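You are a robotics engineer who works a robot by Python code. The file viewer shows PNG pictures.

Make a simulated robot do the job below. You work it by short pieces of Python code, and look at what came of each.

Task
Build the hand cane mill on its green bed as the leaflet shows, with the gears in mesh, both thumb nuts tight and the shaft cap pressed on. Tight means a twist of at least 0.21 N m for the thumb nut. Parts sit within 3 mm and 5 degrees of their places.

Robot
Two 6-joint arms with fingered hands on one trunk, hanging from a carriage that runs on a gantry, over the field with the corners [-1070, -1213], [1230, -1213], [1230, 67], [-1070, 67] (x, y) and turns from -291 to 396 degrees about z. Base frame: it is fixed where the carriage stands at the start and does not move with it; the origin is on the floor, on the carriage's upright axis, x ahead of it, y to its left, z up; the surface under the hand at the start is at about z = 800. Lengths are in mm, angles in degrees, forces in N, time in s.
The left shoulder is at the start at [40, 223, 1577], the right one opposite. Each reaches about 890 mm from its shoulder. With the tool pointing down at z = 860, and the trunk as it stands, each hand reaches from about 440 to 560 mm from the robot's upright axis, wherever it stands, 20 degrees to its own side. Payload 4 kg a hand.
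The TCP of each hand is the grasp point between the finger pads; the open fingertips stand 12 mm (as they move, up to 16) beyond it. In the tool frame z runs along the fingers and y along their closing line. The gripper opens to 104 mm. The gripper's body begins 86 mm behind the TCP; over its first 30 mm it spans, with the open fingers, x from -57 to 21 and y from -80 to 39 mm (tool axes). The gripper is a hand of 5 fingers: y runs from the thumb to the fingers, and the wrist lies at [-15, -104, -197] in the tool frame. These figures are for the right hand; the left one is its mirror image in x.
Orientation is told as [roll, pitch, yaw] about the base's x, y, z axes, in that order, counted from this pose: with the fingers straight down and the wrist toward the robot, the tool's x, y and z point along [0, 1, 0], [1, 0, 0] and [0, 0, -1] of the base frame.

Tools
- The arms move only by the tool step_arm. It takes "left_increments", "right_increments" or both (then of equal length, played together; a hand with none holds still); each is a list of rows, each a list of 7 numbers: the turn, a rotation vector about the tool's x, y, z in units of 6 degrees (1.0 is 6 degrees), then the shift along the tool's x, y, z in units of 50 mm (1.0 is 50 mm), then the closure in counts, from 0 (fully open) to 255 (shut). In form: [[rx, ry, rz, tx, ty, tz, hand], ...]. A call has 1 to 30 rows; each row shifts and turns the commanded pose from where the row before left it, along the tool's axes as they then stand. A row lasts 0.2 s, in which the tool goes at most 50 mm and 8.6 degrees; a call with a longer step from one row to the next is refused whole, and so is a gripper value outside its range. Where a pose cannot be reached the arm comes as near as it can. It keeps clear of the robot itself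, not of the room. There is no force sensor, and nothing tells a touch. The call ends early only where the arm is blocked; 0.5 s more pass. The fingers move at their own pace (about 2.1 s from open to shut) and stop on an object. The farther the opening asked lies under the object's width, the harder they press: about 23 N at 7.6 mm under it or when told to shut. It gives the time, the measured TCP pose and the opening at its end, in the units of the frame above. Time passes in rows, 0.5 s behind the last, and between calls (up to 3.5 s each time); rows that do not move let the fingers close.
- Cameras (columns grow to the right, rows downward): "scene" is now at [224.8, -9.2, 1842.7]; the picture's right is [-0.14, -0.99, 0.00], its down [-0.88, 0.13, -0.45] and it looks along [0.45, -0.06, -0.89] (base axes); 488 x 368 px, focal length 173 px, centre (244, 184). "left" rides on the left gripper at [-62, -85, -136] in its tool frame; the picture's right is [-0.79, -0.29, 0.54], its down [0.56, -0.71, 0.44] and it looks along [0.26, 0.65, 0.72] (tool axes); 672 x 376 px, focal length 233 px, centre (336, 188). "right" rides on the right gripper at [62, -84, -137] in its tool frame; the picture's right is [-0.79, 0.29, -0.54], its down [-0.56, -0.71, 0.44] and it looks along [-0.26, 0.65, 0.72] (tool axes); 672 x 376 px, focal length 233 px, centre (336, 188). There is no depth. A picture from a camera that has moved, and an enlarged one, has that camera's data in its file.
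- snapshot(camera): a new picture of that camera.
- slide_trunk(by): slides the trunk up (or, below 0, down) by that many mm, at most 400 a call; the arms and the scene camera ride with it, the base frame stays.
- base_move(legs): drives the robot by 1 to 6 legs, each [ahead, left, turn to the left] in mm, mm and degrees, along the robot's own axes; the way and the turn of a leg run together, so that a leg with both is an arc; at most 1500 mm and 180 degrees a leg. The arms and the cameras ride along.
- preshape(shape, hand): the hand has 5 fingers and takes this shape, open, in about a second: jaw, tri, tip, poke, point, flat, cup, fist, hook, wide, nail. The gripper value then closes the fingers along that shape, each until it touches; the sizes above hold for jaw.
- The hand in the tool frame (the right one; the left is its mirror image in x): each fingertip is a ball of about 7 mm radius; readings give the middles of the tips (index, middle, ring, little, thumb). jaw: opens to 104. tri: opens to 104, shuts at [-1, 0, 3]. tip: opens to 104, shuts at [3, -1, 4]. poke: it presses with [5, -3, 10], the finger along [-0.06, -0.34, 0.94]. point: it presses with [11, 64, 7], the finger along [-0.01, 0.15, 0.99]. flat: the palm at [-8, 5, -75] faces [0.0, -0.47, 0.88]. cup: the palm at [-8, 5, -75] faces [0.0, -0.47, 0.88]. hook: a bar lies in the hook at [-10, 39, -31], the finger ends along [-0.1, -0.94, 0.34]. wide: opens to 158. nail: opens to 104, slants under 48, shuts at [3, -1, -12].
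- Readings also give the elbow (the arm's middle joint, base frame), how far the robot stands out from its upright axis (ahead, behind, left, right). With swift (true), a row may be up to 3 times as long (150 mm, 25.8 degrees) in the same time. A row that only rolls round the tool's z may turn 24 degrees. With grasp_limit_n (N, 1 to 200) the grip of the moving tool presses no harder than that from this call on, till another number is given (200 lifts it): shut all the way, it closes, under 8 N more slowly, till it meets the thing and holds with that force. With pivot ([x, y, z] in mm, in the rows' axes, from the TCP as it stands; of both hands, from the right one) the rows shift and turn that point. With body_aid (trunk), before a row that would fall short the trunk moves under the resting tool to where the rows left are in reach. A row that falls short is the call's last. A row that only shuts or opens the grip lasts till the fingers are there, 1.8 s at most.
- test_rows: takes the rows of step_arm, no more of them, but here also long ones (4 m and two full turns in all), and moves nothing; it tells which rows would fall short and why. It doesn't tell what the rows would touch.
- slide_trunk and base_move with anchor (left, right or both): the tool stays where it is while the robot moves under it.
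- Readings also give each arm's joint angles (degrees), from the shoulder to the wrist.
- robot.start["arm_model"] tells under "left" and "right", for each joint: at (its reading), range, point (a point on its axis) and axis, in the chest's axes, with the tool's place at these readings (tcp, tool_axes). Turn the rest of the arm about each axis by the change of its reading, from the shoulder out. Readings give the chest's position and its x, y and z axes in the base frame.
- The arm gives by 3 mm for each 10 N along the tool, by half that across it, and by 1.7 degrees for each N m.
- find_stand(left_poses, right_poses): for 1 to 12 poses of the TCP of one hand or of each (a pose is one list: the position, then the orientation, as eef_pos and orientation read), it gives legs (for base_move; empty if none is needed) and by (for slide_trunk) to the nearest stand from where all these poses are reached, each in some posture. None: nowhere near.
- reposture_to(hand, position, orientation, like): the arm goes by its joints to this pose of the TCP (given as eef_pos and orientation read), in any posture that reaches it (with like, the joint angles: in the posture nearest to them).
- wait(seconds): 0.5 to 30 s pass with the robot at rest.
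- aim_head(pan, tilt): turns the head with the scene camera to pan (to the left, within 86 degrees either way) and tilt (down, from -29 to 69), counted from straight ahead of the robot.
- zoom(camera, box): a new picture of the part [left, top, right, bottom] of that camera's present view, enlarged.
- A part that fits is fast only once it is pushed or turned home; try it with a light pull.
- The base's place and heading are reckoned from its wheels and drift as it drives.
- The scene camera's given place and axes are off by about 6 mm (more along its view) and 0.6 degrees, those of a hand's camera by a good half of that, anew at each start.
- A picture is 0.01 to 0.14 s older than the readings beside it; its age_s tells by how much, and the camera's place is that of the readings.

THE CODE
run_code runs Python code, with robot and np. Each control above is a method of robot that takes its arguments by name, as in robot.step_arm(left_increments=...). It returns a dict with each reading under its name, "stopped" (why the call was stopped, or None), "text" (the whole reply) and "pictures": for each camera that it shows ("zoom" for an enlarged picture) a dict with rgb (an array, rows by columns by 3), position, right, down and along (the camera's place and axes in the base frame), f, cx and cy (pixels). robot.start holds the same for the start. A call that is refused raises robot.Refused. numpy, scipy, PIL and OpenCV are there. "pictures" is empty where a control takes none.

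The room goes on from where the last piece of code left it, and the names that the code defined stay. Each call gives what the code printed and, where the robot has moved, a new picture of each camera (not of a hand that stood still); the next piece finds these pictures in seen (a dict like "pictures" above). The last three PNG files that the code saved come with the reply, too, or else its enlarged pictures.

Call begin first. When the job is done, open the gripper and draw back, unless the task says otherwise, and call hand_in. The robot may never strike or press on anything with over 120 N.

Request:
begin()

```text
The code runs in /workdir/runs/start0.
clock: 0.0
left_eef_pos: [530.3, 326.1, 1108.4]
left_orientation: [0.0, 0.0, 0.0]
left_width: 103.4
left_shape: jaw
left_fingertips: [[-10.6, 57.6, 3.1], [10.3, 58.5, 3.8], [30.9, 58.8, -0.3], [55.3, 54.9, -18.1], [0.1, -59.4, 2.5]]
left_joint angles: [8.4, 9.7, 0.0, 97.9, 9.1, -69.3, 1.4]
left_elbow: [120.6, 284.0, 1245.0]
right_eef_pos: [607.1, -139.3, 980.7]
right_orientation: [0.1, 0.0, 0.0]
right_width: 103.4
right_shape: jaw
right_fingertips: [[10.4, 57.7, 2.4], [-10.2, 59.1, 3.8], [-30.5, 59.2, 0.5], [-55.2, 54.6, -17.8], [0.6, -59.3, 2.1]]
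right_joint angles: [24.5, -13.0, 0.0, 48.1, -21.3, -37.2, 14.4]
right_elbow: [210.1, -144.9, 1284.6]
trunk travel left (down, up): [-750.0, 50.0]
robot x, y, heading: [2.9, -0.4, -0.1]
stands out: [683.0, 94.0, 389.0, 290.0]
chest position: [0.4, -0.4, 1576.5]
chest axes: [[1.0, 0.0, 0.0], [0.0, 1.0, 0.0], [0.0, 0.0, 1.0]]
head pan, tilt: [-8.1, 63.2]
at 0 s; pictures: scene, right, left
```

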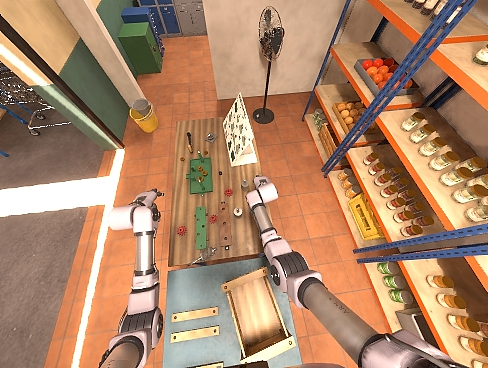

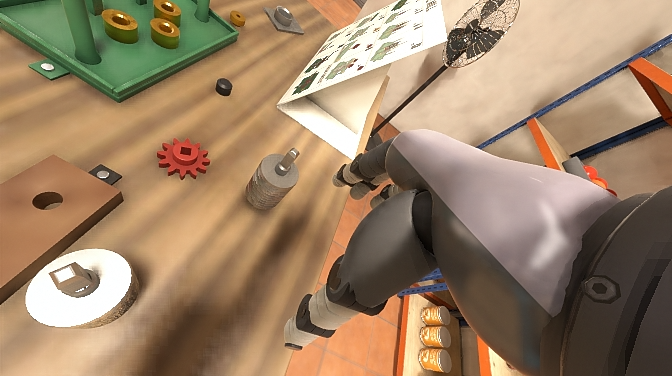

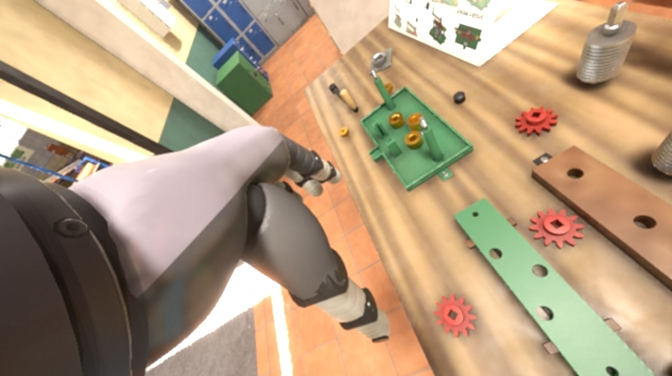

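```python
from PIL import Image
import json
def save(p,name):
    Image.fromarray(np.asarray(p['rgb']).astype(np.uint8)).save(name)
print(robot.start.keys())
print(robot.start['arm_model'])
for k,p in robot.start['pictures'].items():
    print(k,{a:b for a,b in p.items() if a!='rgb'})
r=robot.zoom(camera='scene',box=[160,110,270,200]); save(r['pictures']['zoom'],'a.png'); print(r['text']); print(r['pictures']['zoom']['rgb'].shape)
r=robot.zoom(camera='scene',box=[160,185,270,275]); save(r['pictures']['zoom'],'b.png')
```

```text
dict_keys(['stopped', 'text', 'clock', 'left_eef_pos', 'left_orientation', 'left_width', 'left_shape', 'left_fingertips', 'left_joint angles', 'left_elbow', 'right_eef_pos', 'right_orientation', 'right_width', 'right_shape', 'right_fingertips', 'right_joint angles', 'right_elbow', 'trunk travel left (down, up)', 'robot x, y, heading', 'stands out', 'chest position', 'chest axes', 'head pan, tilt', 'pictures', 'arm_model'])
{'left': {'at': [8.45, 9.68, 0.0, 97.93, 9.07, -69.26, 1.44], 'range': [[-66.0, 170.0], [-23.0, 147.0], [0.0, 0.0], [2.0, 144.0], [-164.0, 164.0], [-115.0, 115.0], [-172.0, 172.0]], 'point': [[40.0, 152.4, 0.0], [40.0, 223.0, 0.0], [55.0, 240.4, -100.6], [119.8, 280.9, -331.1], [223.1, 283.6, -332.0], [425.9, 341.3, -272.3], [459.0, 341.3, -316.2]], 'axis': [[0.0, -1.0, 0.0], [0.9891, 0.0, 0.1469], [0.0, 0.0, 0.0], [0.0247, -0.9858, -0.1664], [-0.9597, 0.0232, -0.28], [-0.0197, -0.9997, -0.0152], [-0.6019, -0.0002, 0.7986]], 'slides': [False, False, False, False, False, False, False], 'tcp': [530.4, 326.3, -469.5], 'tool_axes': [[-0.0004, 1.0, 0.0], [1.0, 0.0004, 0.0001], [0.0001, 0.0, -1.0]]}, 'right': {'at': [24.55, -13.03, 0.0, 48.07, -21.33, -37.23, 14.42], 'range': [[-66.0, 170.0], [-23.0, 147.0], [0.0, 0.0], [2.0, 144.0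], [-164.0, 164.0], [-115.0, 115.0], [-172.0, 172.0]], 'point': [[40.0, -152.3, 0.0], [40.0, -223.0, 0.0], [81.8, -199.7, -91.5], [206.8, -145.4, -292.4], [291.2, -125.4, -348.7], [502.5, -154.4, -398.8], [535.6, -154.4, -442.7]], 'axis': [[0.0, -1.0, 0.0], [-0.9096, 0.0, -0.4155], [0.0, 0.0, 0.0], [0.0937, -0.9743, -0.2051], [0.9472, 0.1507, -0.2831], [0.1988, -0.9685, 0.1498], [0.6019, 0.0, -0.7986]], 'slides': [False, False, False, False, False, False, False], 'tcp': [607.0, -139.4, -596.0], 'tool_axes': [[0.0, 1.0, 0.0], [1.0, 0.0, 0.0001], [0.0001, 0.0, -1.0]]}}
scene {'position': array([ 224.8,   -9.2, 1842.7]), 'right': array([-0.1413, -0.99  ,  0.    ]), 'down': array([-0.8838,  0.1261, -0.4504]), 'along': array([ 0.4459, -0.0636, -0.8928]), 'f': 172.9, 'cx': 244.0, 'cy': 184.0, 'age_s': 0.026}
right {'position': array([ 522.3,  -77.5, 1117.9]), 'right': array([ 0.2894, -0.7884,  0.5429]), 'down': array([-0.7051, -0.559 , -0.4362]), 'along': array([ 0.6474, -0.2566, -0.7177]), 'f': 232.9, 'cx': 336.0, 'cy': 188.0, 'age_s': 0.047}
left {'position': array([ 445. ,  264.2, 1244.1]), 'right': array([-0.2865, -0.7886, -0.5442]), 'down': array([-0.7064,  0.5576, -0.4361]), 'along': array([ 0.6473,  0.2594, -0.7167]), 'f': 232.9, 'cx': 336.0, 'cy': 188.0, 'age_s': 0.039}
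4.09 times; it has an f, cx and cy of its own
(368, 488, 3)
at 0 s; pictures: a.png, b.png
```

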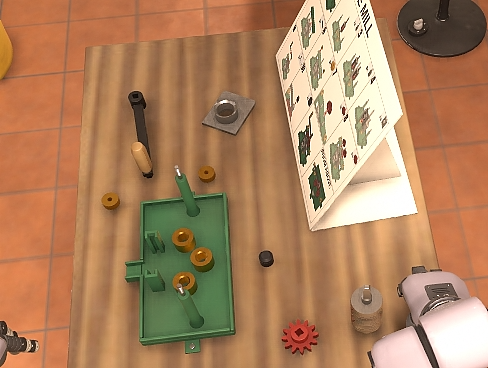

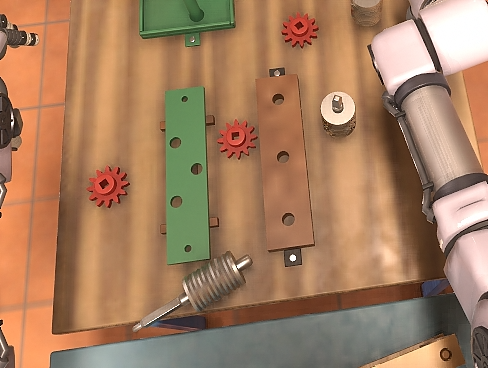

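```python
import cv2
from scipy.spatial.transform import Rotation as Rot
np.set_printoptions(precision=1,suppress=True)
def ray(p,u,v):
    d=np.array(p['along'])+np.array(p['right'])*(u-p['cx'])/p['f']+np.array(p['down'])*(v-p['cy'])/p['f']
    return np.array(p['position'],float),d/np.linalg.norm(d)
def hit(p,u,v,z=800):
    o,d=ray(p,u,v); return o+d*(z-o[2])/d[2]
def proj(p,X):
    d=np.array(X,float)-p['position']; z=d@p['along']
    return np.array([p['cx']+p['f']*(d@p['right'])/z,p['cy']+p['f']*(d@p['down'])/z])
def tri(obs):
    A=np.zeros((3,3));b=np.zeros(3);rs=[]
    for p,u,v in obs:
        o,d=ray(p,u,v);M=np.eye(3)-np.outer(d,d);A+=M;b+=M@o;rs.append((o,M))
    X=np.linalg.solve(A,b)
    return X,[round(float(np.linalg.norm(M@(X-o))),1) for o,M in rs]
def zoom(cam,box,name=None):
    p=robot.zoom(camera=cam,box=[int(round(x)) for x in box])['pictures']['zoom']
    if name: save(p,name)
    return p
A=zoom('scene',[160,110,270,200]);B=zoom('scene',[160,185,270,275])
for n,(u,v) in dict(tl=(85,46),tr=(300,28),leafbl=(311,230),leafbr=(277,58),leafback=(417,212),bed1=(139,345),bed2=(235,333),bed3=(226,194),bed4=(140,202),cap=(266,260),nut1=(110,202),nut2=(207,175),washer=(228,113),crank1=(136,100),crank2=(148,175),gear=(299,337),roll=(367,325)).items(): print(n,hit(A,u,v))
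for n,(u,v) in dict(bl=(52,334),br=(480,285),gear1=(108,187),gear2=(237,139),plate1=(185,99),plate2=(188,248),roll2=(338,125),roll3=(215,282)).items(): print(n,hit(B,u,v))
p=zoom('left',[380,0,560,100],'a.png')
p=zoom('left',[320,40,500,200],'b.png')
p=zoom('right',[270,0,460,170],'c.png')
```

```text
tl [1400.2  390.2  800. ]
tr [1389.2  -45.4  800. ]
leafbl [898.5 -14.5 800. ]
leafbr [1312.5    8.7  800. ]
leafback [ 909.4 -203.9  800. ]
bed1 [720.8 282.2 800. ]
bed2 [720.2 128.5 800. ]
bed3 [995.7 127.9 800. ]
bed4 [1000.   280.4  800. ]
cap [849.3  68.  800. ]
nut1 [1007.6  333.2  800. ]
nut2 [1042.6  159.8  800. ]
washer [1183.5  113.8  800. ]
crank1 [1241.2  287.8  800. ]
crank2 [1057.8  265.9  800. ]
gear [698.6  26.8 800. ]
roll [704.2 -84.8 800. ]
bl [305.1 396.9 800. ]
br [ 283.9 -180.   800. ]
gear1 [489.9 326.9 800. ]
gear2 [534.4 136.8 800. ]
plate1 [608.3 212.2 800. ]
plate2 [388.8 214.4 800. ]
roll2 [534.3 -15.8 800. ]
roll3 [339.  179.1 800. ]
at 0 s; pictures: a.png, b.png, c.png
```

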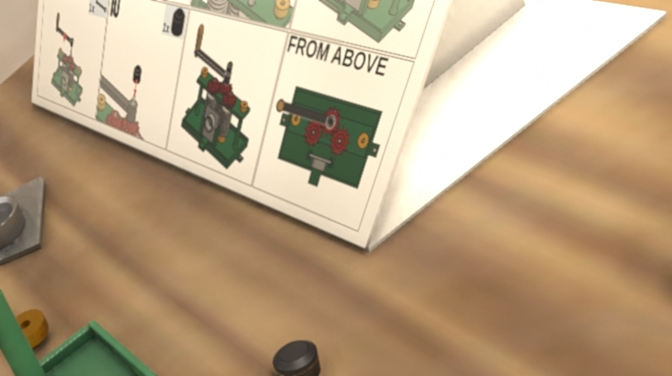

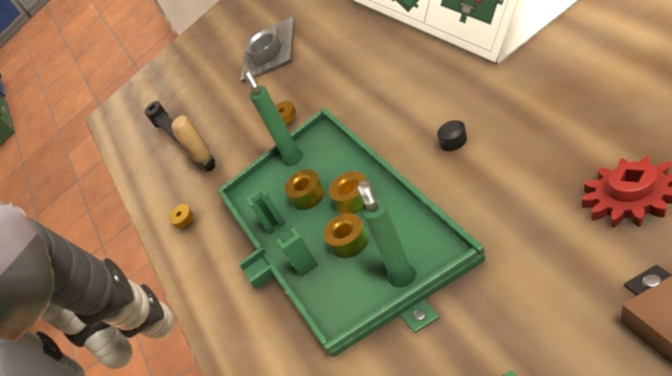

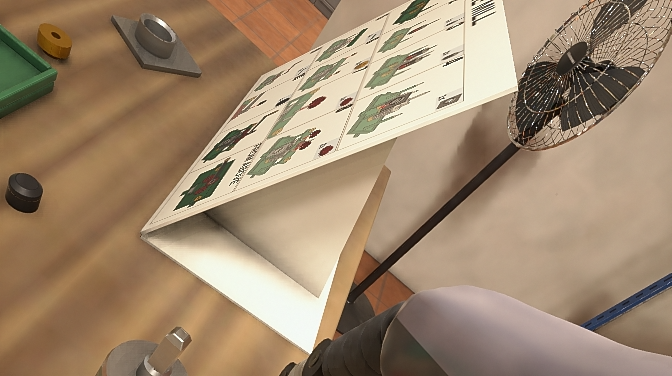

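```python
R0=np.array([[0,1,0],[1,0,0],[0,0,-1.]]).T
def o2R(o): return Rot.from_euler('xyz',o,degrees=True).as_matrix()@R0
def R2o(R): return Rot.from_matrix(R@R0.T).as_euler('xyz',degrees=True)
S=dict(robot.start); G={'left':0,'right':0}
def upd(r):
    global S
    S.update({k:v for k,v in r.items() if k!='pictures'})
    if r.get('stopped'): print('STOPPED:',r['stopped'])
    return r
def pose(h): return np.array(S[h+'_eef_pos'],float),o2R(S[h+'_orientation'])
def st(h=None):
    for k in ([h] if h else ['left','right']):
        print(k,S[k+'_eef_pos'],S[k+'_orientation'],'w',S[k+'_width'],'j',S[k+'_joint angles'])
    if not h: print('base',S['robot x, y, heading'],'chest',S['chest position'],'t',S['clock'])
def mkrows(p0,Ra,p1,Rb,g,step=40,astep=7,n=None):
    rv=Rot.from_matrix(Ra.T@Rb).as_rotvec()
    if n is None: n=int(max(1,np.ceil(np.linalg.norm(p1-p0)/step),np.ceil(np.degrees(np.linalg.norm(rv))/astep)))
    rows=[];R=Ra
    for i in range(n):
        t=R.T@((p1-p0)/n)
        rows.append([float(x) for x in list(np.degrees(rv/n)/6)+list(t/50)]+[float(g)])
        R=R@Rot.from_rotvec(rv/n).as_matrix()
    return rows
def send(h,rows,**kw):
    r=None
    for i in range(0,len(rows),30):
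        r=upd(robot.step_arm(**{h+'_increments':rows[i:i+30]},**kw))
        if r.get('stopped'): break
    return r
def go(h,p=None,o=None,g=None,step=40,astep=7,d=None,test=False,**kw):
    p0,Ra=pose(h)
    p1=p0 if p is None else np.array(p,float)
    if d is not None: p1=p1+np.array(d,float)
    Rb=Ra if o is None else (np.array(o) if np.ndim(o)==2 else o2R(o))
    if g is not None and not test: G[h]=g
    rows=mkrows(p0,Ra,p1,Rb,G[h],step,astep)
    if test: return robot.test_rows(**{h+'_increments':rows[:30]})['text']
    return send(h,rows,**kw)
r=go('right',[560,-250,1200]); print(r['text'])
r=go('left',[500,326,1200]); 
st()
for k in [[900,330,1150]]:
    print(robot.find_stand(left_poses=[[1050,200,1150,0,0,-60]])['text'])
```

```text
clock: 0.7
left_eef_pos: [530.3, 326.2, 1108.4]
left_orientation: [0.0, 0.0, 0.0]
left_width: 103.4
left_shape: jaw
left_fingertips: [[-10.6, 57.6, 3.1], [10.3, 58.5, 3.8], [30.9, 58.8, -0.3], [55.3, 54.9, -18.1], [0.1, -59.4, 2.5]]
left_joint angles: [8.4, 9.7, 0.0, 97.9, 9.1, -69.3, 1.4]
left_elbow: [120.6, 284.0, 1245.0]
right_eef_pos: [604.0, -145.6, 993.8]
right_orientation: [0.1, 0.0, 0.0]
right_width: 103.4
right_shape: jaw
right_fingertips: [[10.4, 57.7, 2.4], [-10.2, 59.1, 3.8], [-30.5, 59.2, 0.5], [-55.2, 54.6, -17.8], [0.6, -59.3, 2.1]]
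right_joint angles: [22.8, -13.0, 0.0, 53.9, -19.4, -40.9, 11.7]
right_elbow: [198.3, -146.9, 1279.7]
right hand out of reach, approached as far as the arm can: row 1 (row 1: the arm would meet the robot's body; short by 21.0 mm and 0.0 degrees)
right joints allow a turn about the tool's z of: [0.0, -60.0]
trunk travel left (down, up): [-750.0, 50.0]
robot x, y, heading: [2.9, -0.4, -0.1]
stands out: [680.0, 94.0, 389.0, 290.0]
chest position: [0.4, -0.4, 1576.5]
chest axes: [[1.0, 0.0, 0.0001], [0.0, 1.0, 0.0], [-0.0001, 0.0, 1.0]]
head pan, tilt: [-8.1, 63.2]
left [499.6, 325.8, 1201.5] [0.0, -0.1, 0.0] w 103.6 j [7.9, 13.9, 0.0, 116.0, 12.1, -86.2, 6.1]
right [603.9, -145.6, 993.7] [0.1, 0.0, 0.0] w 103.4 j [22.8, -13.0, 0.0, 53.8, -19.4, -40.9, 11.7]
base [2.9, -0.4, -0.1] chest [0.3, -0.5, 1576.5] t 1.8
legs: [[525.0, 0.0, 0.0]]
by: 0.0
at 2 s; pictures: scene, right, left
```

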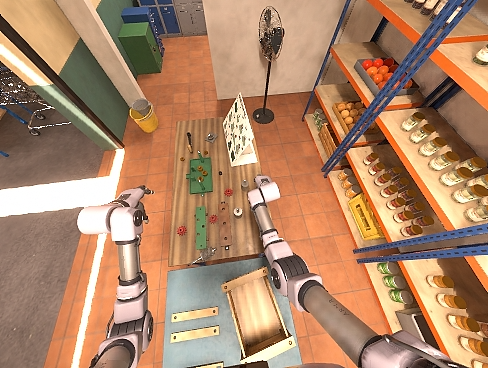

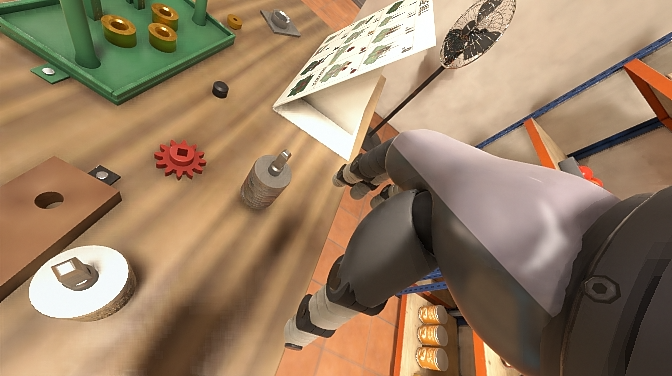

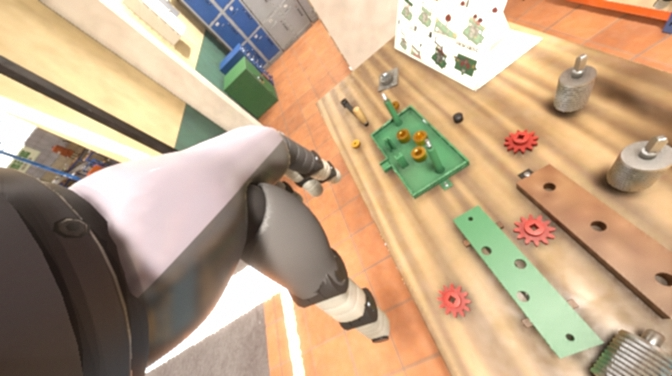

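```python
from scipy.optimize import least_squares
AM=robot.start['arm_model']
def fk_chest(h,q,full=False):
    m=AM[h];R=np.eye(3);t=np.zeros(3);pts=[]
    for i in range(7):
        a=np.array(m['axis'][i]);p=np.array(m['point'][i])
        pts.append(R@p+t)
        if np.linalg.norm(a)<.5: continue
        Ri=Rot.from_rotvec(a/np.linalg.norm(a)*np.radians(q[i]-m['at'][i])).as_matrix()
        t=t+R@(p-Ri@p);R=R@Ri
    T=np.array(m['tool_axes']).T
    out=(R@np.array(m['tcp'])+t,R@T)
    return out+(np.array(pts),) if full else out
def chest(base=None):
    if base is None: return np.array(S['chest position']),np.array(S['chest axes']).T
    return np.array([base[0],base[1],base[3]],float),Rot.from_euler('z',base[2],degrees=True).as_matrix()
def fk(h,q,base=None):
    c,C=chest(base);p,R=fk_chest(h,q);return c+C@p,C@R
IDX=[0,1,3,4,5,6]
def ik(h,p,o,base=None,q0=None):
    R=np.array(o) if np.ndim(o)==2 else o2R(o)
    q0=np.array(S[h+'_joint angles'] if q0 is None else q0,float)
    rg=np.array(AM[h]['range'])[IDX].copy(); rg[1,0]=-12
    def f(x):
        q=np.zeros(7);q[IDX]=x;pp,RR=fk(h,q,base)
        return np.r_[pp-p,Rot.from_matrix(RR.T@R).as_rotvec()*300]
    s=least_squares(f,np.clip(q0[IDX],rg[:,0]+.1,rg[:,1]-.1),bounds=(rg[:,0],rg[:,1]),max_nfev=60)
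    q=np.zeros(7);q[IDX]=s.x
    return q,round(float(np.linalg.norm(s.fun)),1)
for h in ['left','right']:
    p,R=fk(h,S[h+'_joint angles']);print(p,R2o(R),S[h+'_eef_pos'])
r=go('right',[600,-300,1020]); r=go('right',[500,-400,1200]);print(r['text'])
```

```text
[ 499.7  326.4 1200.6] [-0.  -0.   0.1] [499.6, 325.8, 1201.5]
[ 604.  -145.8  993.3] [ 0.  0. -0.] [603.9, -145.6, 993.7]
clock: 4.6
left_eef_pos: [499.2, 327.2, 1201.0]
left_orientation: [0.0, 0.0, 0.0]
left_width: 103.6
left_shape: jaw
left_fingertips: [[-10.6, 57.6, 3.1], [10.3, 58.5, 3.8], [30.9, 58.8, -0.3], [55.3, 54.9, -18.1], [0.1, -59.4, 2.5]]
left_joint angles: [8.0, 14.0, 0.0, 115.9, 12.2, -86.2, 6.1]
left_elbow: [116.7, 304.8, 1252.2]
right_eef_pos: [499.4, -398.7, 1198.3]
right_orientation: [0.1, -0.1, 0.0]
right_width: 103.7
right_shape: jaw
right_fingertips: [[10.4, 57.7, 2.4], [-10.2, 59.1, 3.8], [-30.5, 59.2, 0.5], [-55.2, 54.6, -17.8], [0.6, -59.3, 2.1]]
right_joint angles: [4.7, 31.0, 0.0, 112.6, 26.4, -77.6, 11.7]
right_elbow: [92.8, -399.6, 1284.4]
right joints allow a turn about the tool's z of: [100.0, -90.0]
trunk travel left (down, up): [-750.0, 50.0]
robot x, y, heading: [2.9, -0.4, -0.1]
stands out: [576.0, 94.0, 390.0, 472.0]
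chest position: [0.4, -0.3, 1576.5]
chest axes: [[1.0, 0.0001, 0.0], [-0.0001, 1.0, 0.0001], [0.0, -0.0001, 1.0]]
head pan, tilt: [-8.1, 63.2]
at 5 s; pictures: scene, right
```

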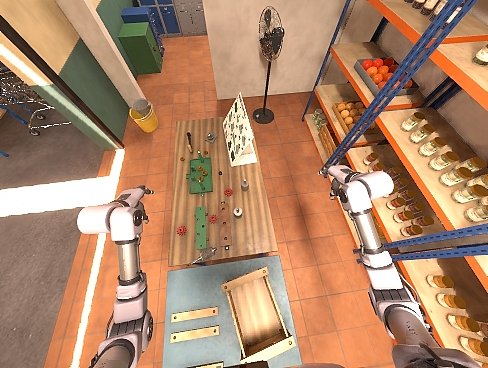

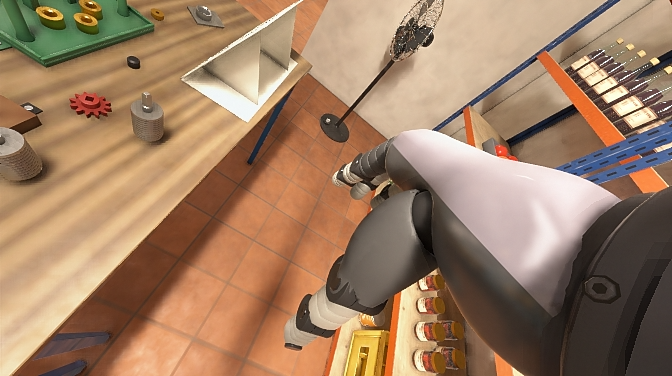

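```python
sc=seen['scene']
print('shelf',hit(sc,303,120,0),hit(sc,324,177,0))
X=tri([(A,403,118),(seen['right'],303,1)]);print('leaflet top',X)
r=upd(robot.base_move(legs=[[500,55,0]]));st()
print(ik('left',[1050,250,1150],[0,0,-70]))
print(go('left',[1050,250,1130],[0,0,-70],test=True))
```

```text
shelf [ 2064.4 -1146.      0. ] [ 1102.  -1118.7     0. ]
leaflet top (array([ 865.9, -184.6, 1138. ]), [41.3, 41.3])
left [999.0, 379.7, 1200.2] [0.0, 0.0, -0.1] w 103.6 j [8.0, 13.9, 0.0, 115.9, 12.2, -86.3, 6.1]
right [996.1, -347.5, 1197.6] [0.0, 0.0, -0.1] w 103.7 j [4.8, 31.0, 0.0, 112.6, 26.5, -77.7, 11.7]
base [500.2, 55.9, -0.2] chest [498.3, 53.5, 1576.6] t 7.6
(array([ 26.4,   4.1,   0. ,  87.4,  38.8, -97.7, -60.1]), 0.0)
every row is in reach
left fingertips at the last pose, as now bent (base frame): [[1060.0, 191.0, 1128.0], [1080.0, 197.0, 1127.0], [1100.0, 204.0, 1131.0], [1121.0, 216.0, 1149.0], [1031.0, 305.0, 1129.0]]
at 8 s; pictures: scene, right, left
```

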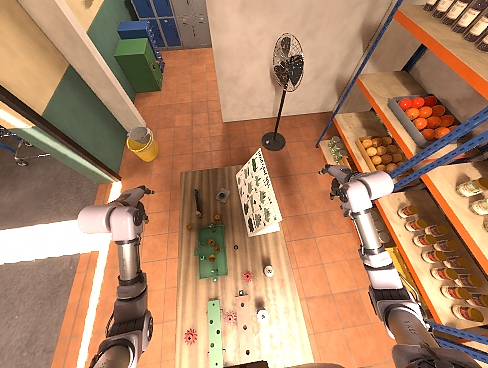

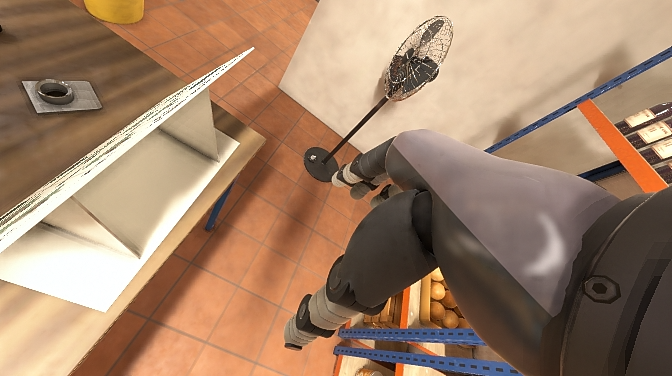

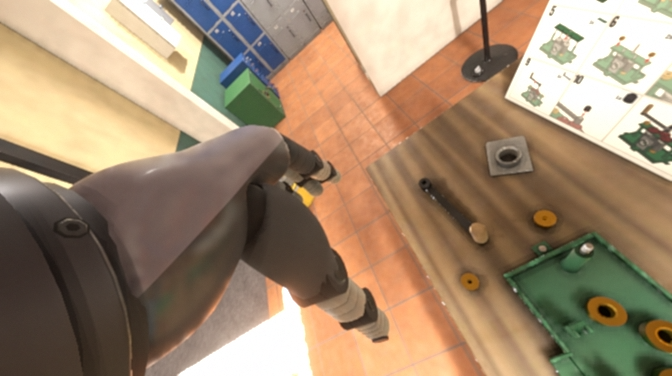

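```python
CAM={'left':(np.array([-62,-85,-136.]),np.array([[-0.79,-0.29,0.54],[0.56,-0.71,0.44],[0.26,0.65,0.72]])),
     'right':(np.array([62,-84,-137.]),np.array([[-0.79,0.29,-0.54],[-0.56,-0.71,0.44],[-0.26,0.65,0.72]]))}
def camat(h,p,o):
    R=np.array(o) if np.ndim(o)==2 else o2R(o);c,M=CAM[h]
    return dict(position=np.array(p)+R@c,right=R@M[0],down=R@M[1],along=R@M[2],f=232.9,cx=336,cy=188)
corn=[(898,-14,800),(1312,9,800),(900,-130,1130),(1312,-110,1130)]
for o in [[0,-20,-50],[0,-10,-50],[0,-10,-60]]:
    p=[1120,230,1080]
    c=camat('left',p,o);print(o,c['position'],[proj(c,x) for x in corn],ik('left',p,o))
r=go('left',[1120,230,1080],[0,-10,-50]);st()
```

```text
[0, -20, -50] [ 991.3  287.  1178.7] [array([732. , 199.3]), array([395.4, 217.5]), array([ 740. , -243.1]), array([332. ,  67.2])] (array([ 25.2,   6. ,   0. ,  69.6,  53.8, -62. , -62.6]), 0.0)
[0, -10, -50] [1003.5  272.4 1199.2] [array([673.1, 171.2]), array([378.6, 192.4]), array([ 775.3, -319.3]), array([309.9,  34.8])] (array([ 28.4,   2.5,   0. ,  68.2,  39.9, -67.6, -56.2]), 0.0)
[0, -10, -60] [1012.6  291.9 1199.2] [array([611.5, 154. ]), array([362. , 205.3]), array([ 601. , -197.3]), array([282.1,  60.8])] (array([ 33.2,   3.9,   0. ,  60.9,  45.7, -72.7, -66.9]), 0.0)
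left [1121.1, 227.9, 1080.0] [0.0, -10.0, -50.3] w 103.6 j [28.4, 2.3, 0.0, 68.1, 39.9, -67.7, -56.4]
right [996.6, -347.3, 1197.7] [0.0, 0.0, -0.1] w 103.7 j [4.8, 31.0, 0.0, 112.6, 26.5, -77.6, 11.7]
base [500.6, 56.0, -0.2] chest [498.7, 53.6, 1576.7] t 9.7
at 10 s; pictures: scene, left
```

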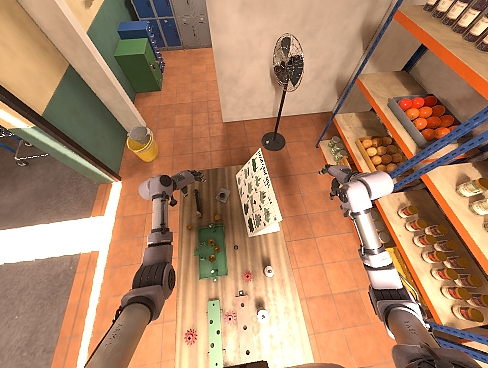

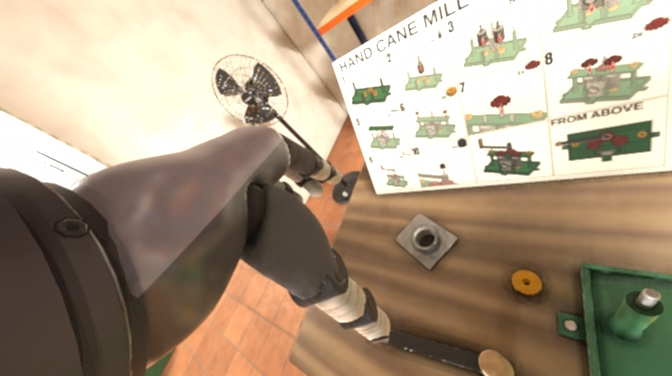

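```python
best=[]
for p in [[1180,200,1060],[1200,180,1050],[1150,180,1050]]:
  for o in [[0,-30,-60],[0,-35,-70],[10,-30,-65],[-10,-30,-65]]:
    c=camat('left',p,o);print(p,o,c['position'],[proj(c,x).round() for x in corn],ik('left',p,o)[1])
```

```text
[1180, 200, 1060] [0, -30, -60] [1055.5  291.6 1135.3] [array([854., 202.]), array([410., 260.]), array([ 707., -211.]), array([334.,  98.])] 21.1
[1180, 200, 1060] [0, -35, -70] [1071.2  317.5 1122.7] [array([762., 198.]), array([402., 287.]), array([579., -82.]), array([320., 129.])] 49.3
[1180, 200, 1060] [10, -30, -65] [1046.1  286.7 1124.2] [array([929., 121.]), array([429., 252.]), array([ 668., -294.]), array([328., 100.])] 9.6
[1180, 200, 1060] [-10, -30, -65] [1084.4  316.5 1142.8] [array([689., 234.]), array([375., 278.]), array([599., -52.]), array([315., 114.])] 56.5
[1200, 180, 1050] [0, -30, -60] [1075.5  271.6 1125.3] [array([947., 203.]), array([415., 265.]), array([ 781., -294.]), array([333.,  91.])] 37.9
[1200, 180, 1050] [0, -35, -70] [1091.2  297.5 1112.7] [array([824., 193.]), array([407., 291.]), array([ 611., -123.]), array([320., 122.])] 65.4
[1200, 180, 1050] [10, -30, -65] [1066.1  266.7 1114.2] [array([1052.,  106.]), array([434., 256.]), array([ 737., -403.]), array([326.,  94.])] 26.7
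[1200, 180, 1050] [-10, -30, -65] [1104.4  296.5 1132.8] [array([736., 236.]), array([381., 283.]), array([637., -86.]), array([316., 107.])] 72.7
[1150, 180, 1050] [0, -30, -60] [1025.5  271.6 1125.3] [array([803., 217.]), array([393., 267.]), array([ 653., -184.]), array([316., 106.])] 3.8
[1150, 180, 1050] [0, -35, -70] [1041.2  297.5 1112.7] [array([730., 212.]), array([384., 295.]), array([549., -70.]), array([303., 136.])] 32.1
[1150, 180, 1050] [10, -30, -65] [1016.1  266.7 1114.2] [array([865., 148.]), array([411., 260.]), array([ 612., -251.]), array([312., 111.])] 0.0
[1150, 180, 1050] [-10, -30, -65] [1054.4  296.5 1132.8] [array([664., 244.]), array([358., 284.]), array([571., -46.]), array([296., 119.])] 38.9
at 10 s; pictures: none, as the robot has not moved
```

```python
r=go('left',[1110,190,1070],[0,-30,-70]);st('left')
```

```text
left [1109.7, 191.5, 1070.8] [0.2, -30.3, -69.8] w 103.6 j [37.2, 7.5, 0.0, 43.5, 74.9, -72.8, -92.9]
at 11 s; pictures: scene, left
```

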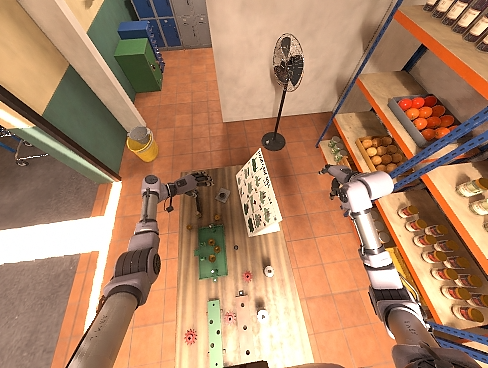

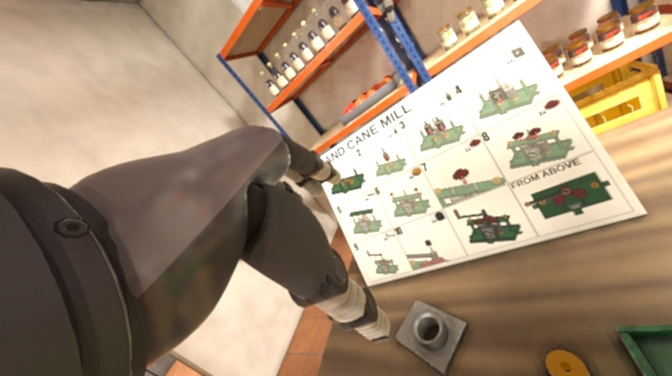

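```python
L=seen['left']
# rectify using homography from overview corners
src=np.float32([[312,156],[519,20],[647,214],[367,287]]);W,H=1680,1400
Hm=cv2.getPerspectiveTransform(src,np.float32([[0,0],[W,0],[W,H],[0,H]]))
def K(p): return np.array([[p['f'],0,p['cx']],[0,p['f'],p['cy']],[0,0,1.]])
out=np.zeros((H,W,3),np.uint8)
for x in range(300,650,100):
    for y in range(10,290,56):
        z=zoom('left',[x,y,min(x+112,672),y+63])
        M=Hm@K(L)@np.array([L['right'],L['down'],L['along']])@np.array([z['right'],z['down'],z['along']]).T@np.linalg.inv(K(z))
        w=cv2.warpPerspective(z['rgb'],M,(W,H),flags=cv2.INTER_CUBIC);m=cv2.warpPerspective(np.ones(z['rgb'].shape[:2],np.uint8)*255,M,(W,H))==255
        m=cv2.erode(m.astype(np.uint8),np.ones((5,5)))>0
        out[m]=w[m]
Image.fromarray(out).save('a.png')
```

```text
at 11 s; pictures: a.png
```

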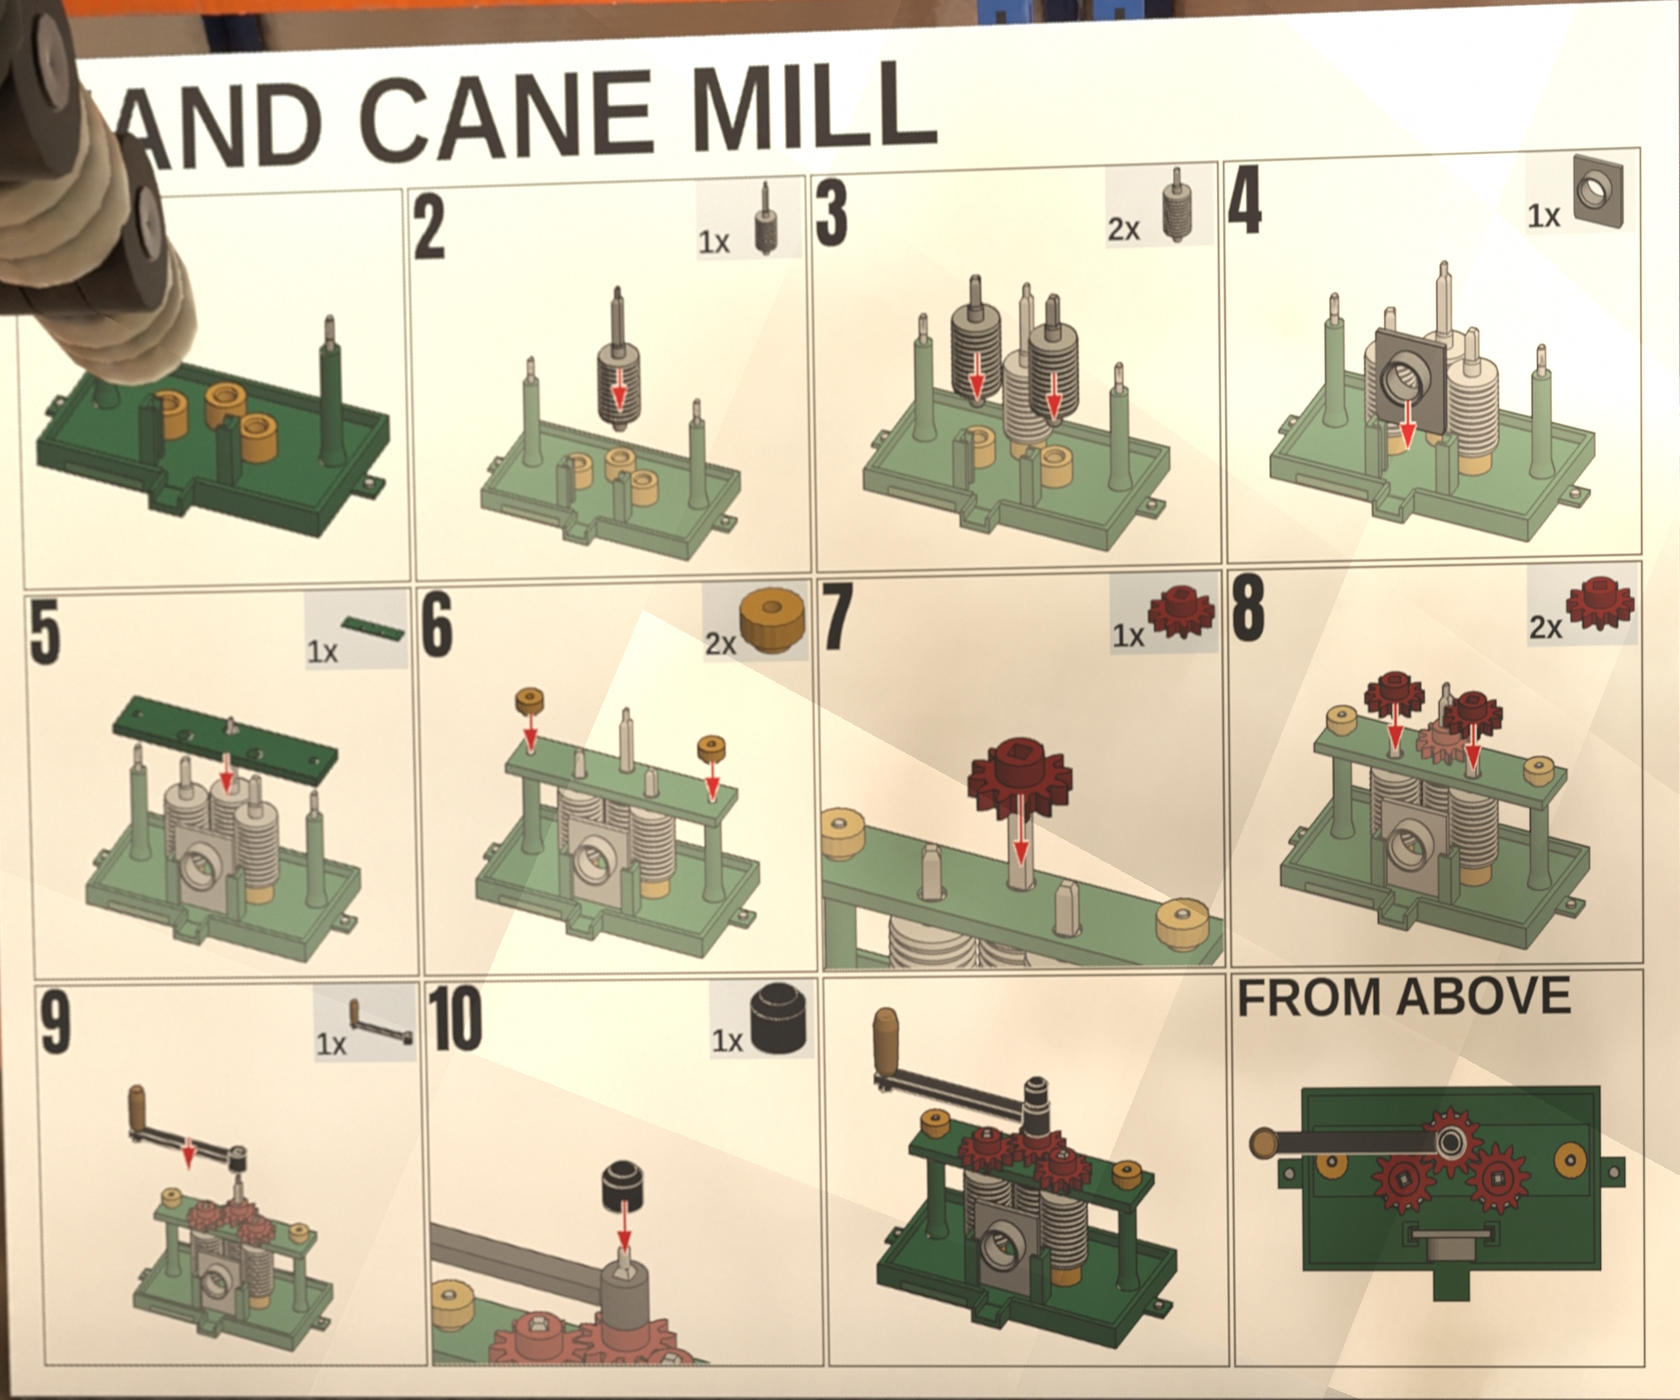

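```python
def panel(x0,y0,x1,y1,name,sc=2.4):
    pts=cv2.perspectiveTransform(np.float32([[[x0,y0],[x1,y0],[x1,y1],[x0,y1]]]),np.linalg.inv(Hm))[0]
    a=pts.min(0);b=pts.max(0);z=zoom('left',[a[0],a[1],b[0],b[1]])
    M=np.array([[sc,0,-sc*x0],[0,sc,-sc*y0],[0,0,1]])@Hm@K(L)@np.array([L['right'],L['down'],L['along']])@np.array([z['right'],z['down'],z['along']]).T@np.linalg.inv(K(z))
    Image.fromarray(cv2.warpPerspective(z['rgb'],M,(int((x1-x0)*sc),int((y1-y0)*sc)),flags=cv2.INTER_CUBIC)).save(name)
panel(1230,1050,1640,1330,'a.png');panel(1250,140,1640,550,'b.png');panel(830,980,1230,1360,'c.png')
```

```text
at 11 s; pictures: a.png, b.png, c.png
```

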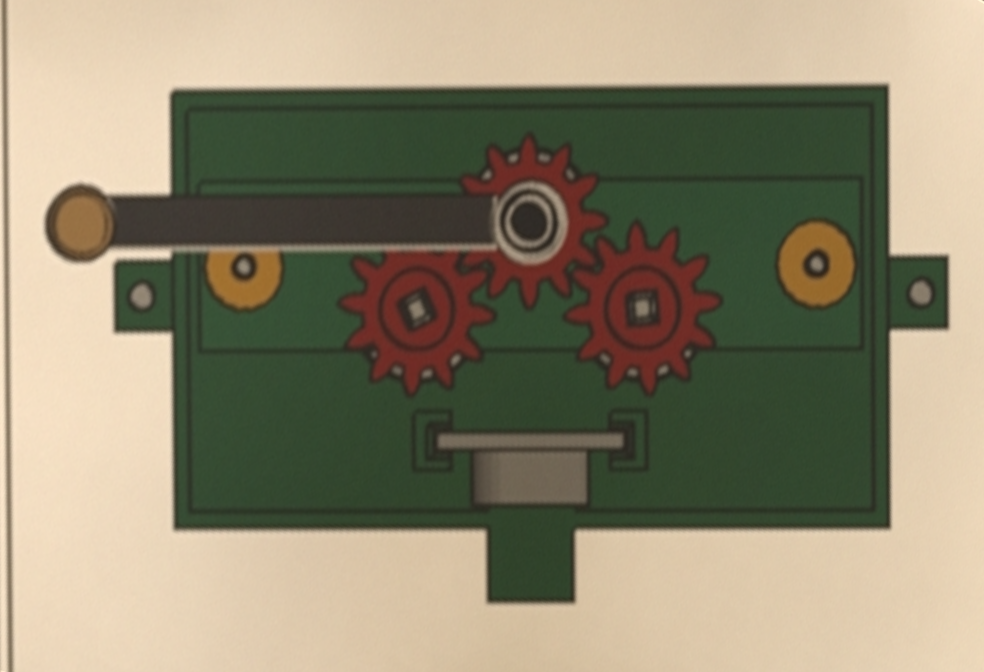

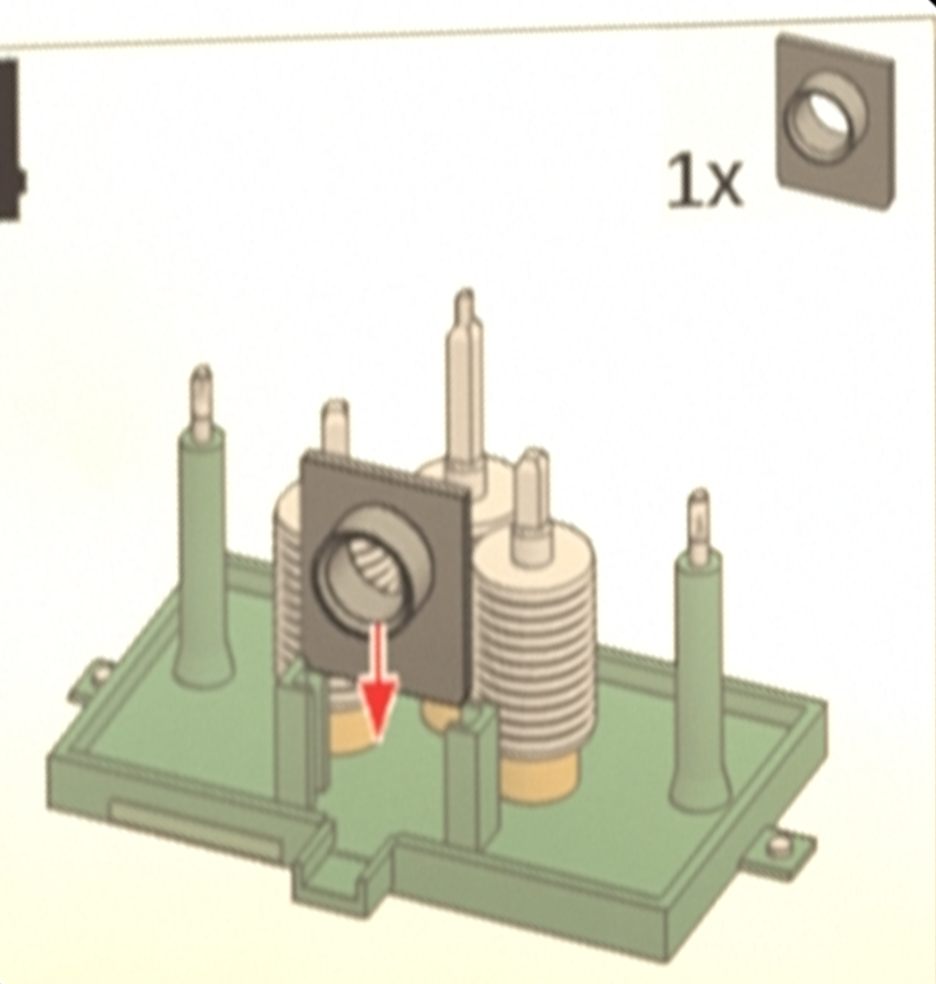

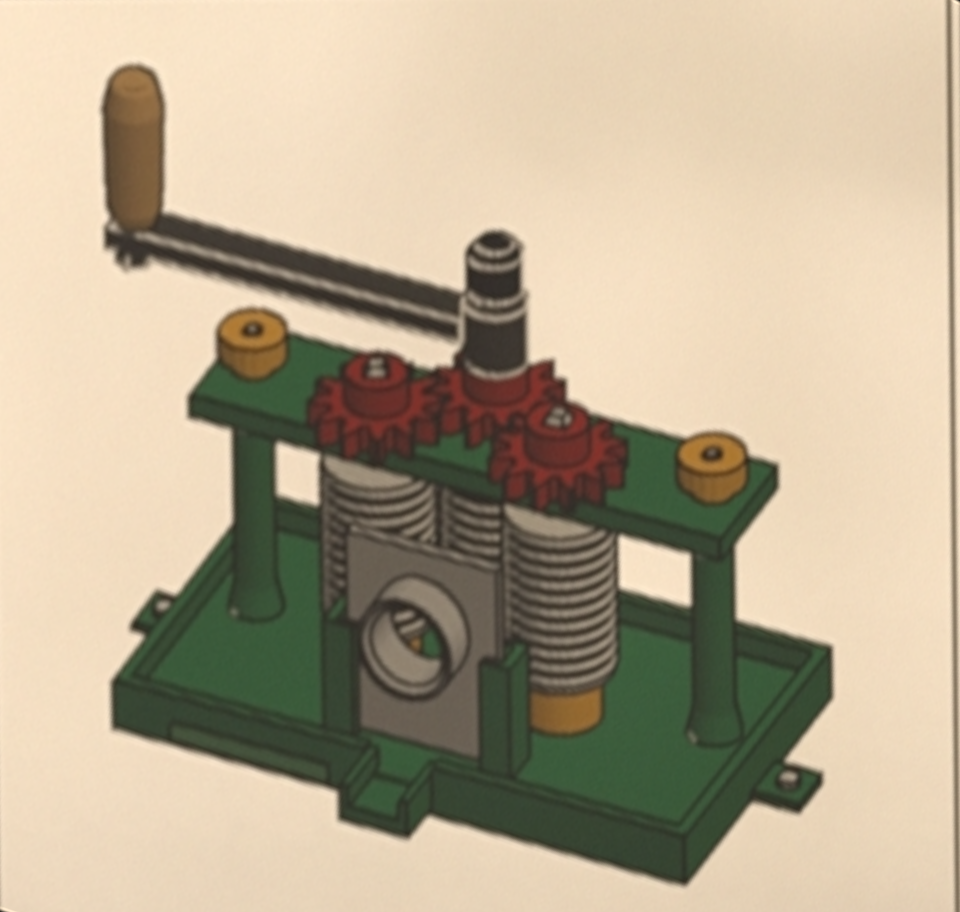

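```python
r=go('left',[1000,400,1150],[0,0,0]);st('left')
upd(robot.aim_head(pan=0,tilt=69))
sc=robot.snapshot(camera='scene')['pictures']['scene']
def zat(cam,X,w,name=None,ref=None):
    ref=ref or robot.snapshot(camera=cam)['pictures'][cam]
    u,v=proj(ref,X);Hh,Ww=ref['rgb'].shape[:2];hh=w*Hh/Ww
    x0=min(max(u-w/2,0),Ww-w);y0=min(max(v-hh/2,0),Hh-hh)
    return zoom(cam,[x0,y0,x0+w,y0+hh],name)
A2=zat('scene',[860,200,820],82,'a.png',sc);B2=zat('scene',[1130,200,820],82,'b.png',sc);C2=zat('scene',[620,20,820],82,'c.png',sc)
```

```text
left [1001.5, 399.7, 1152.1] [0.1, 0.3, 0.1] w 103.6 j [4.9, 16.4, 0.0, 109.3, 14.0, -76.9, 5.8]
at 15 s; pictures: scene, left, a.png, b.png, c.png
```

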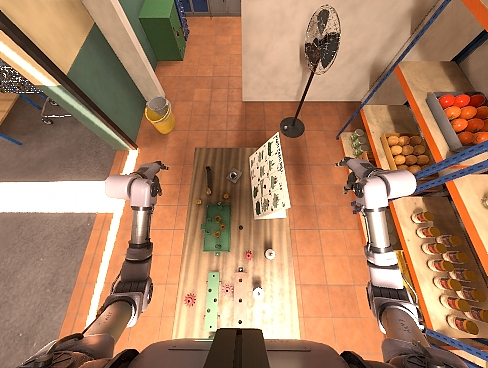

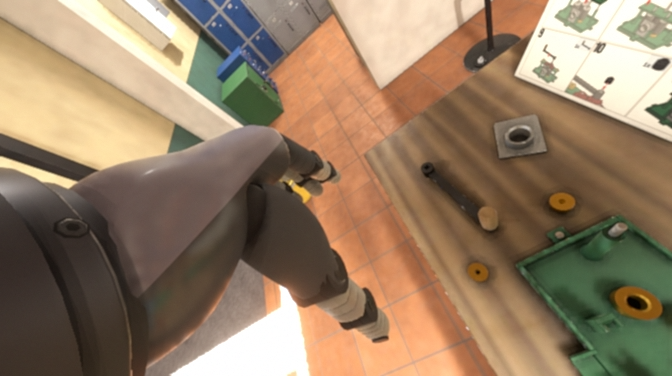

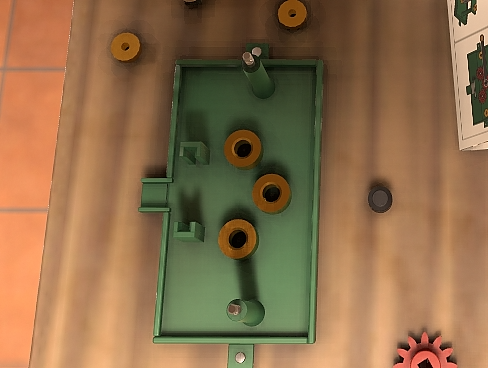

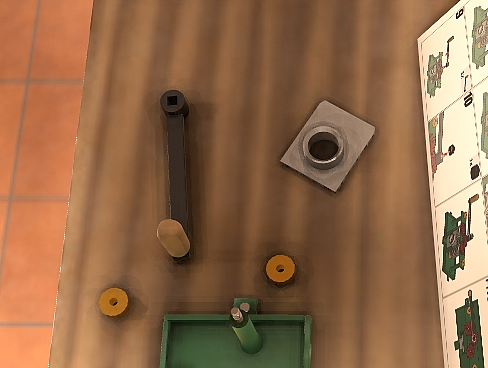

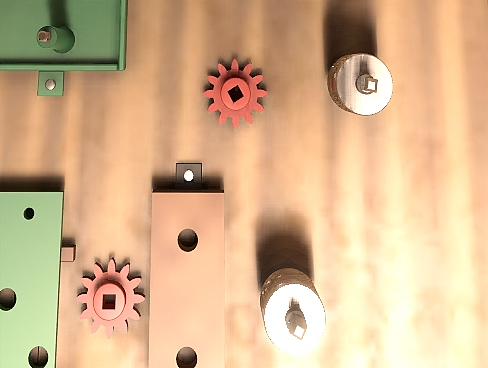

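```python
import time
t=time.time();z=zoom('right',[0,0,112,63]);print(time.time()-t)
for n,a,b in [('post far top',(A,177,168),(A2,249,58)),('post near top',(A,181,286),(A2,233,309)),('bushK',(A,202,256),(A2,272,192)),('bushF',(A,183,237),(A2,243,148)),('bushN',(A,184,279),(A2,238,239)),('bedcorner',(A,235,333),(A2,315,343)),('tabscrew',(A,194,347),(A2,240,356)),('cap',(A,266,256),(A2,380,199)),('nut1',(A,110,199),(A2,125,46)),('nut2',(A,207,172),(A2,292,12)),('crankhub',(A,136,96),(B2,173,101)),('roller top',(A,367,290),(C2,371,85)),('gear',(A,299,333),(C2,236,93)),('roller2 top',(B,337,102),(C2,298,327)),('platehole',(B,185,99),(C2,29,213)),('rackhole',(B,279,99),(C2,188,240))]:
    print(n,tri([a,b]))
```

```text
0.7885854244232178
post far top (array([956.5, 185.4, 935.9]), [1.0, 1.0])
post near top (array([743.6, 187.2, 932.5]), [2.7, 2.7])
bushK (array([851.7, 171.4, 833.6]), [1.8, 1.8])
bushF (array([893.9, 201.6, 832.6]), [1.6, 1.6])
bushN (array([807.7, 200.6, 841.5]), [1.8, 1.8])
bedcorner (array([716.8, 129.2, 807. ]), [1.6, 1.6])
tabscrew (array([705.9, 198.6, 797.5]), [3.0, 3.0])
cap (array([846.7,  68.1, 816.8]), [2.0, 2.0])
nut1 (array([1001.4,  329.8,  817. ]), [1.9, 1.9])
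nut2 (array([1037.9,  159.6,  814.4]), [2.4, 2.4])
crankhub (array([1224.9,  282.2,  827. ]), [2.0, 2.0])
roller top (array([704.2, -82.8, 921.6]), [1.4, 1.4])
gear (array([696.6,  26.6, 819.3]), [1.2, 1.2])
roller2 top (array([531.8, -16.4, 916. ]), [1.3, 1.3])
platehole (array([600.2, 209.5, 821.7]), [1.9, 1.9])
rackhole (array([579. ,  69.3, 824.9]), [2.2, 2.2])
at 15 s; pictures: 053_zoom.png
```

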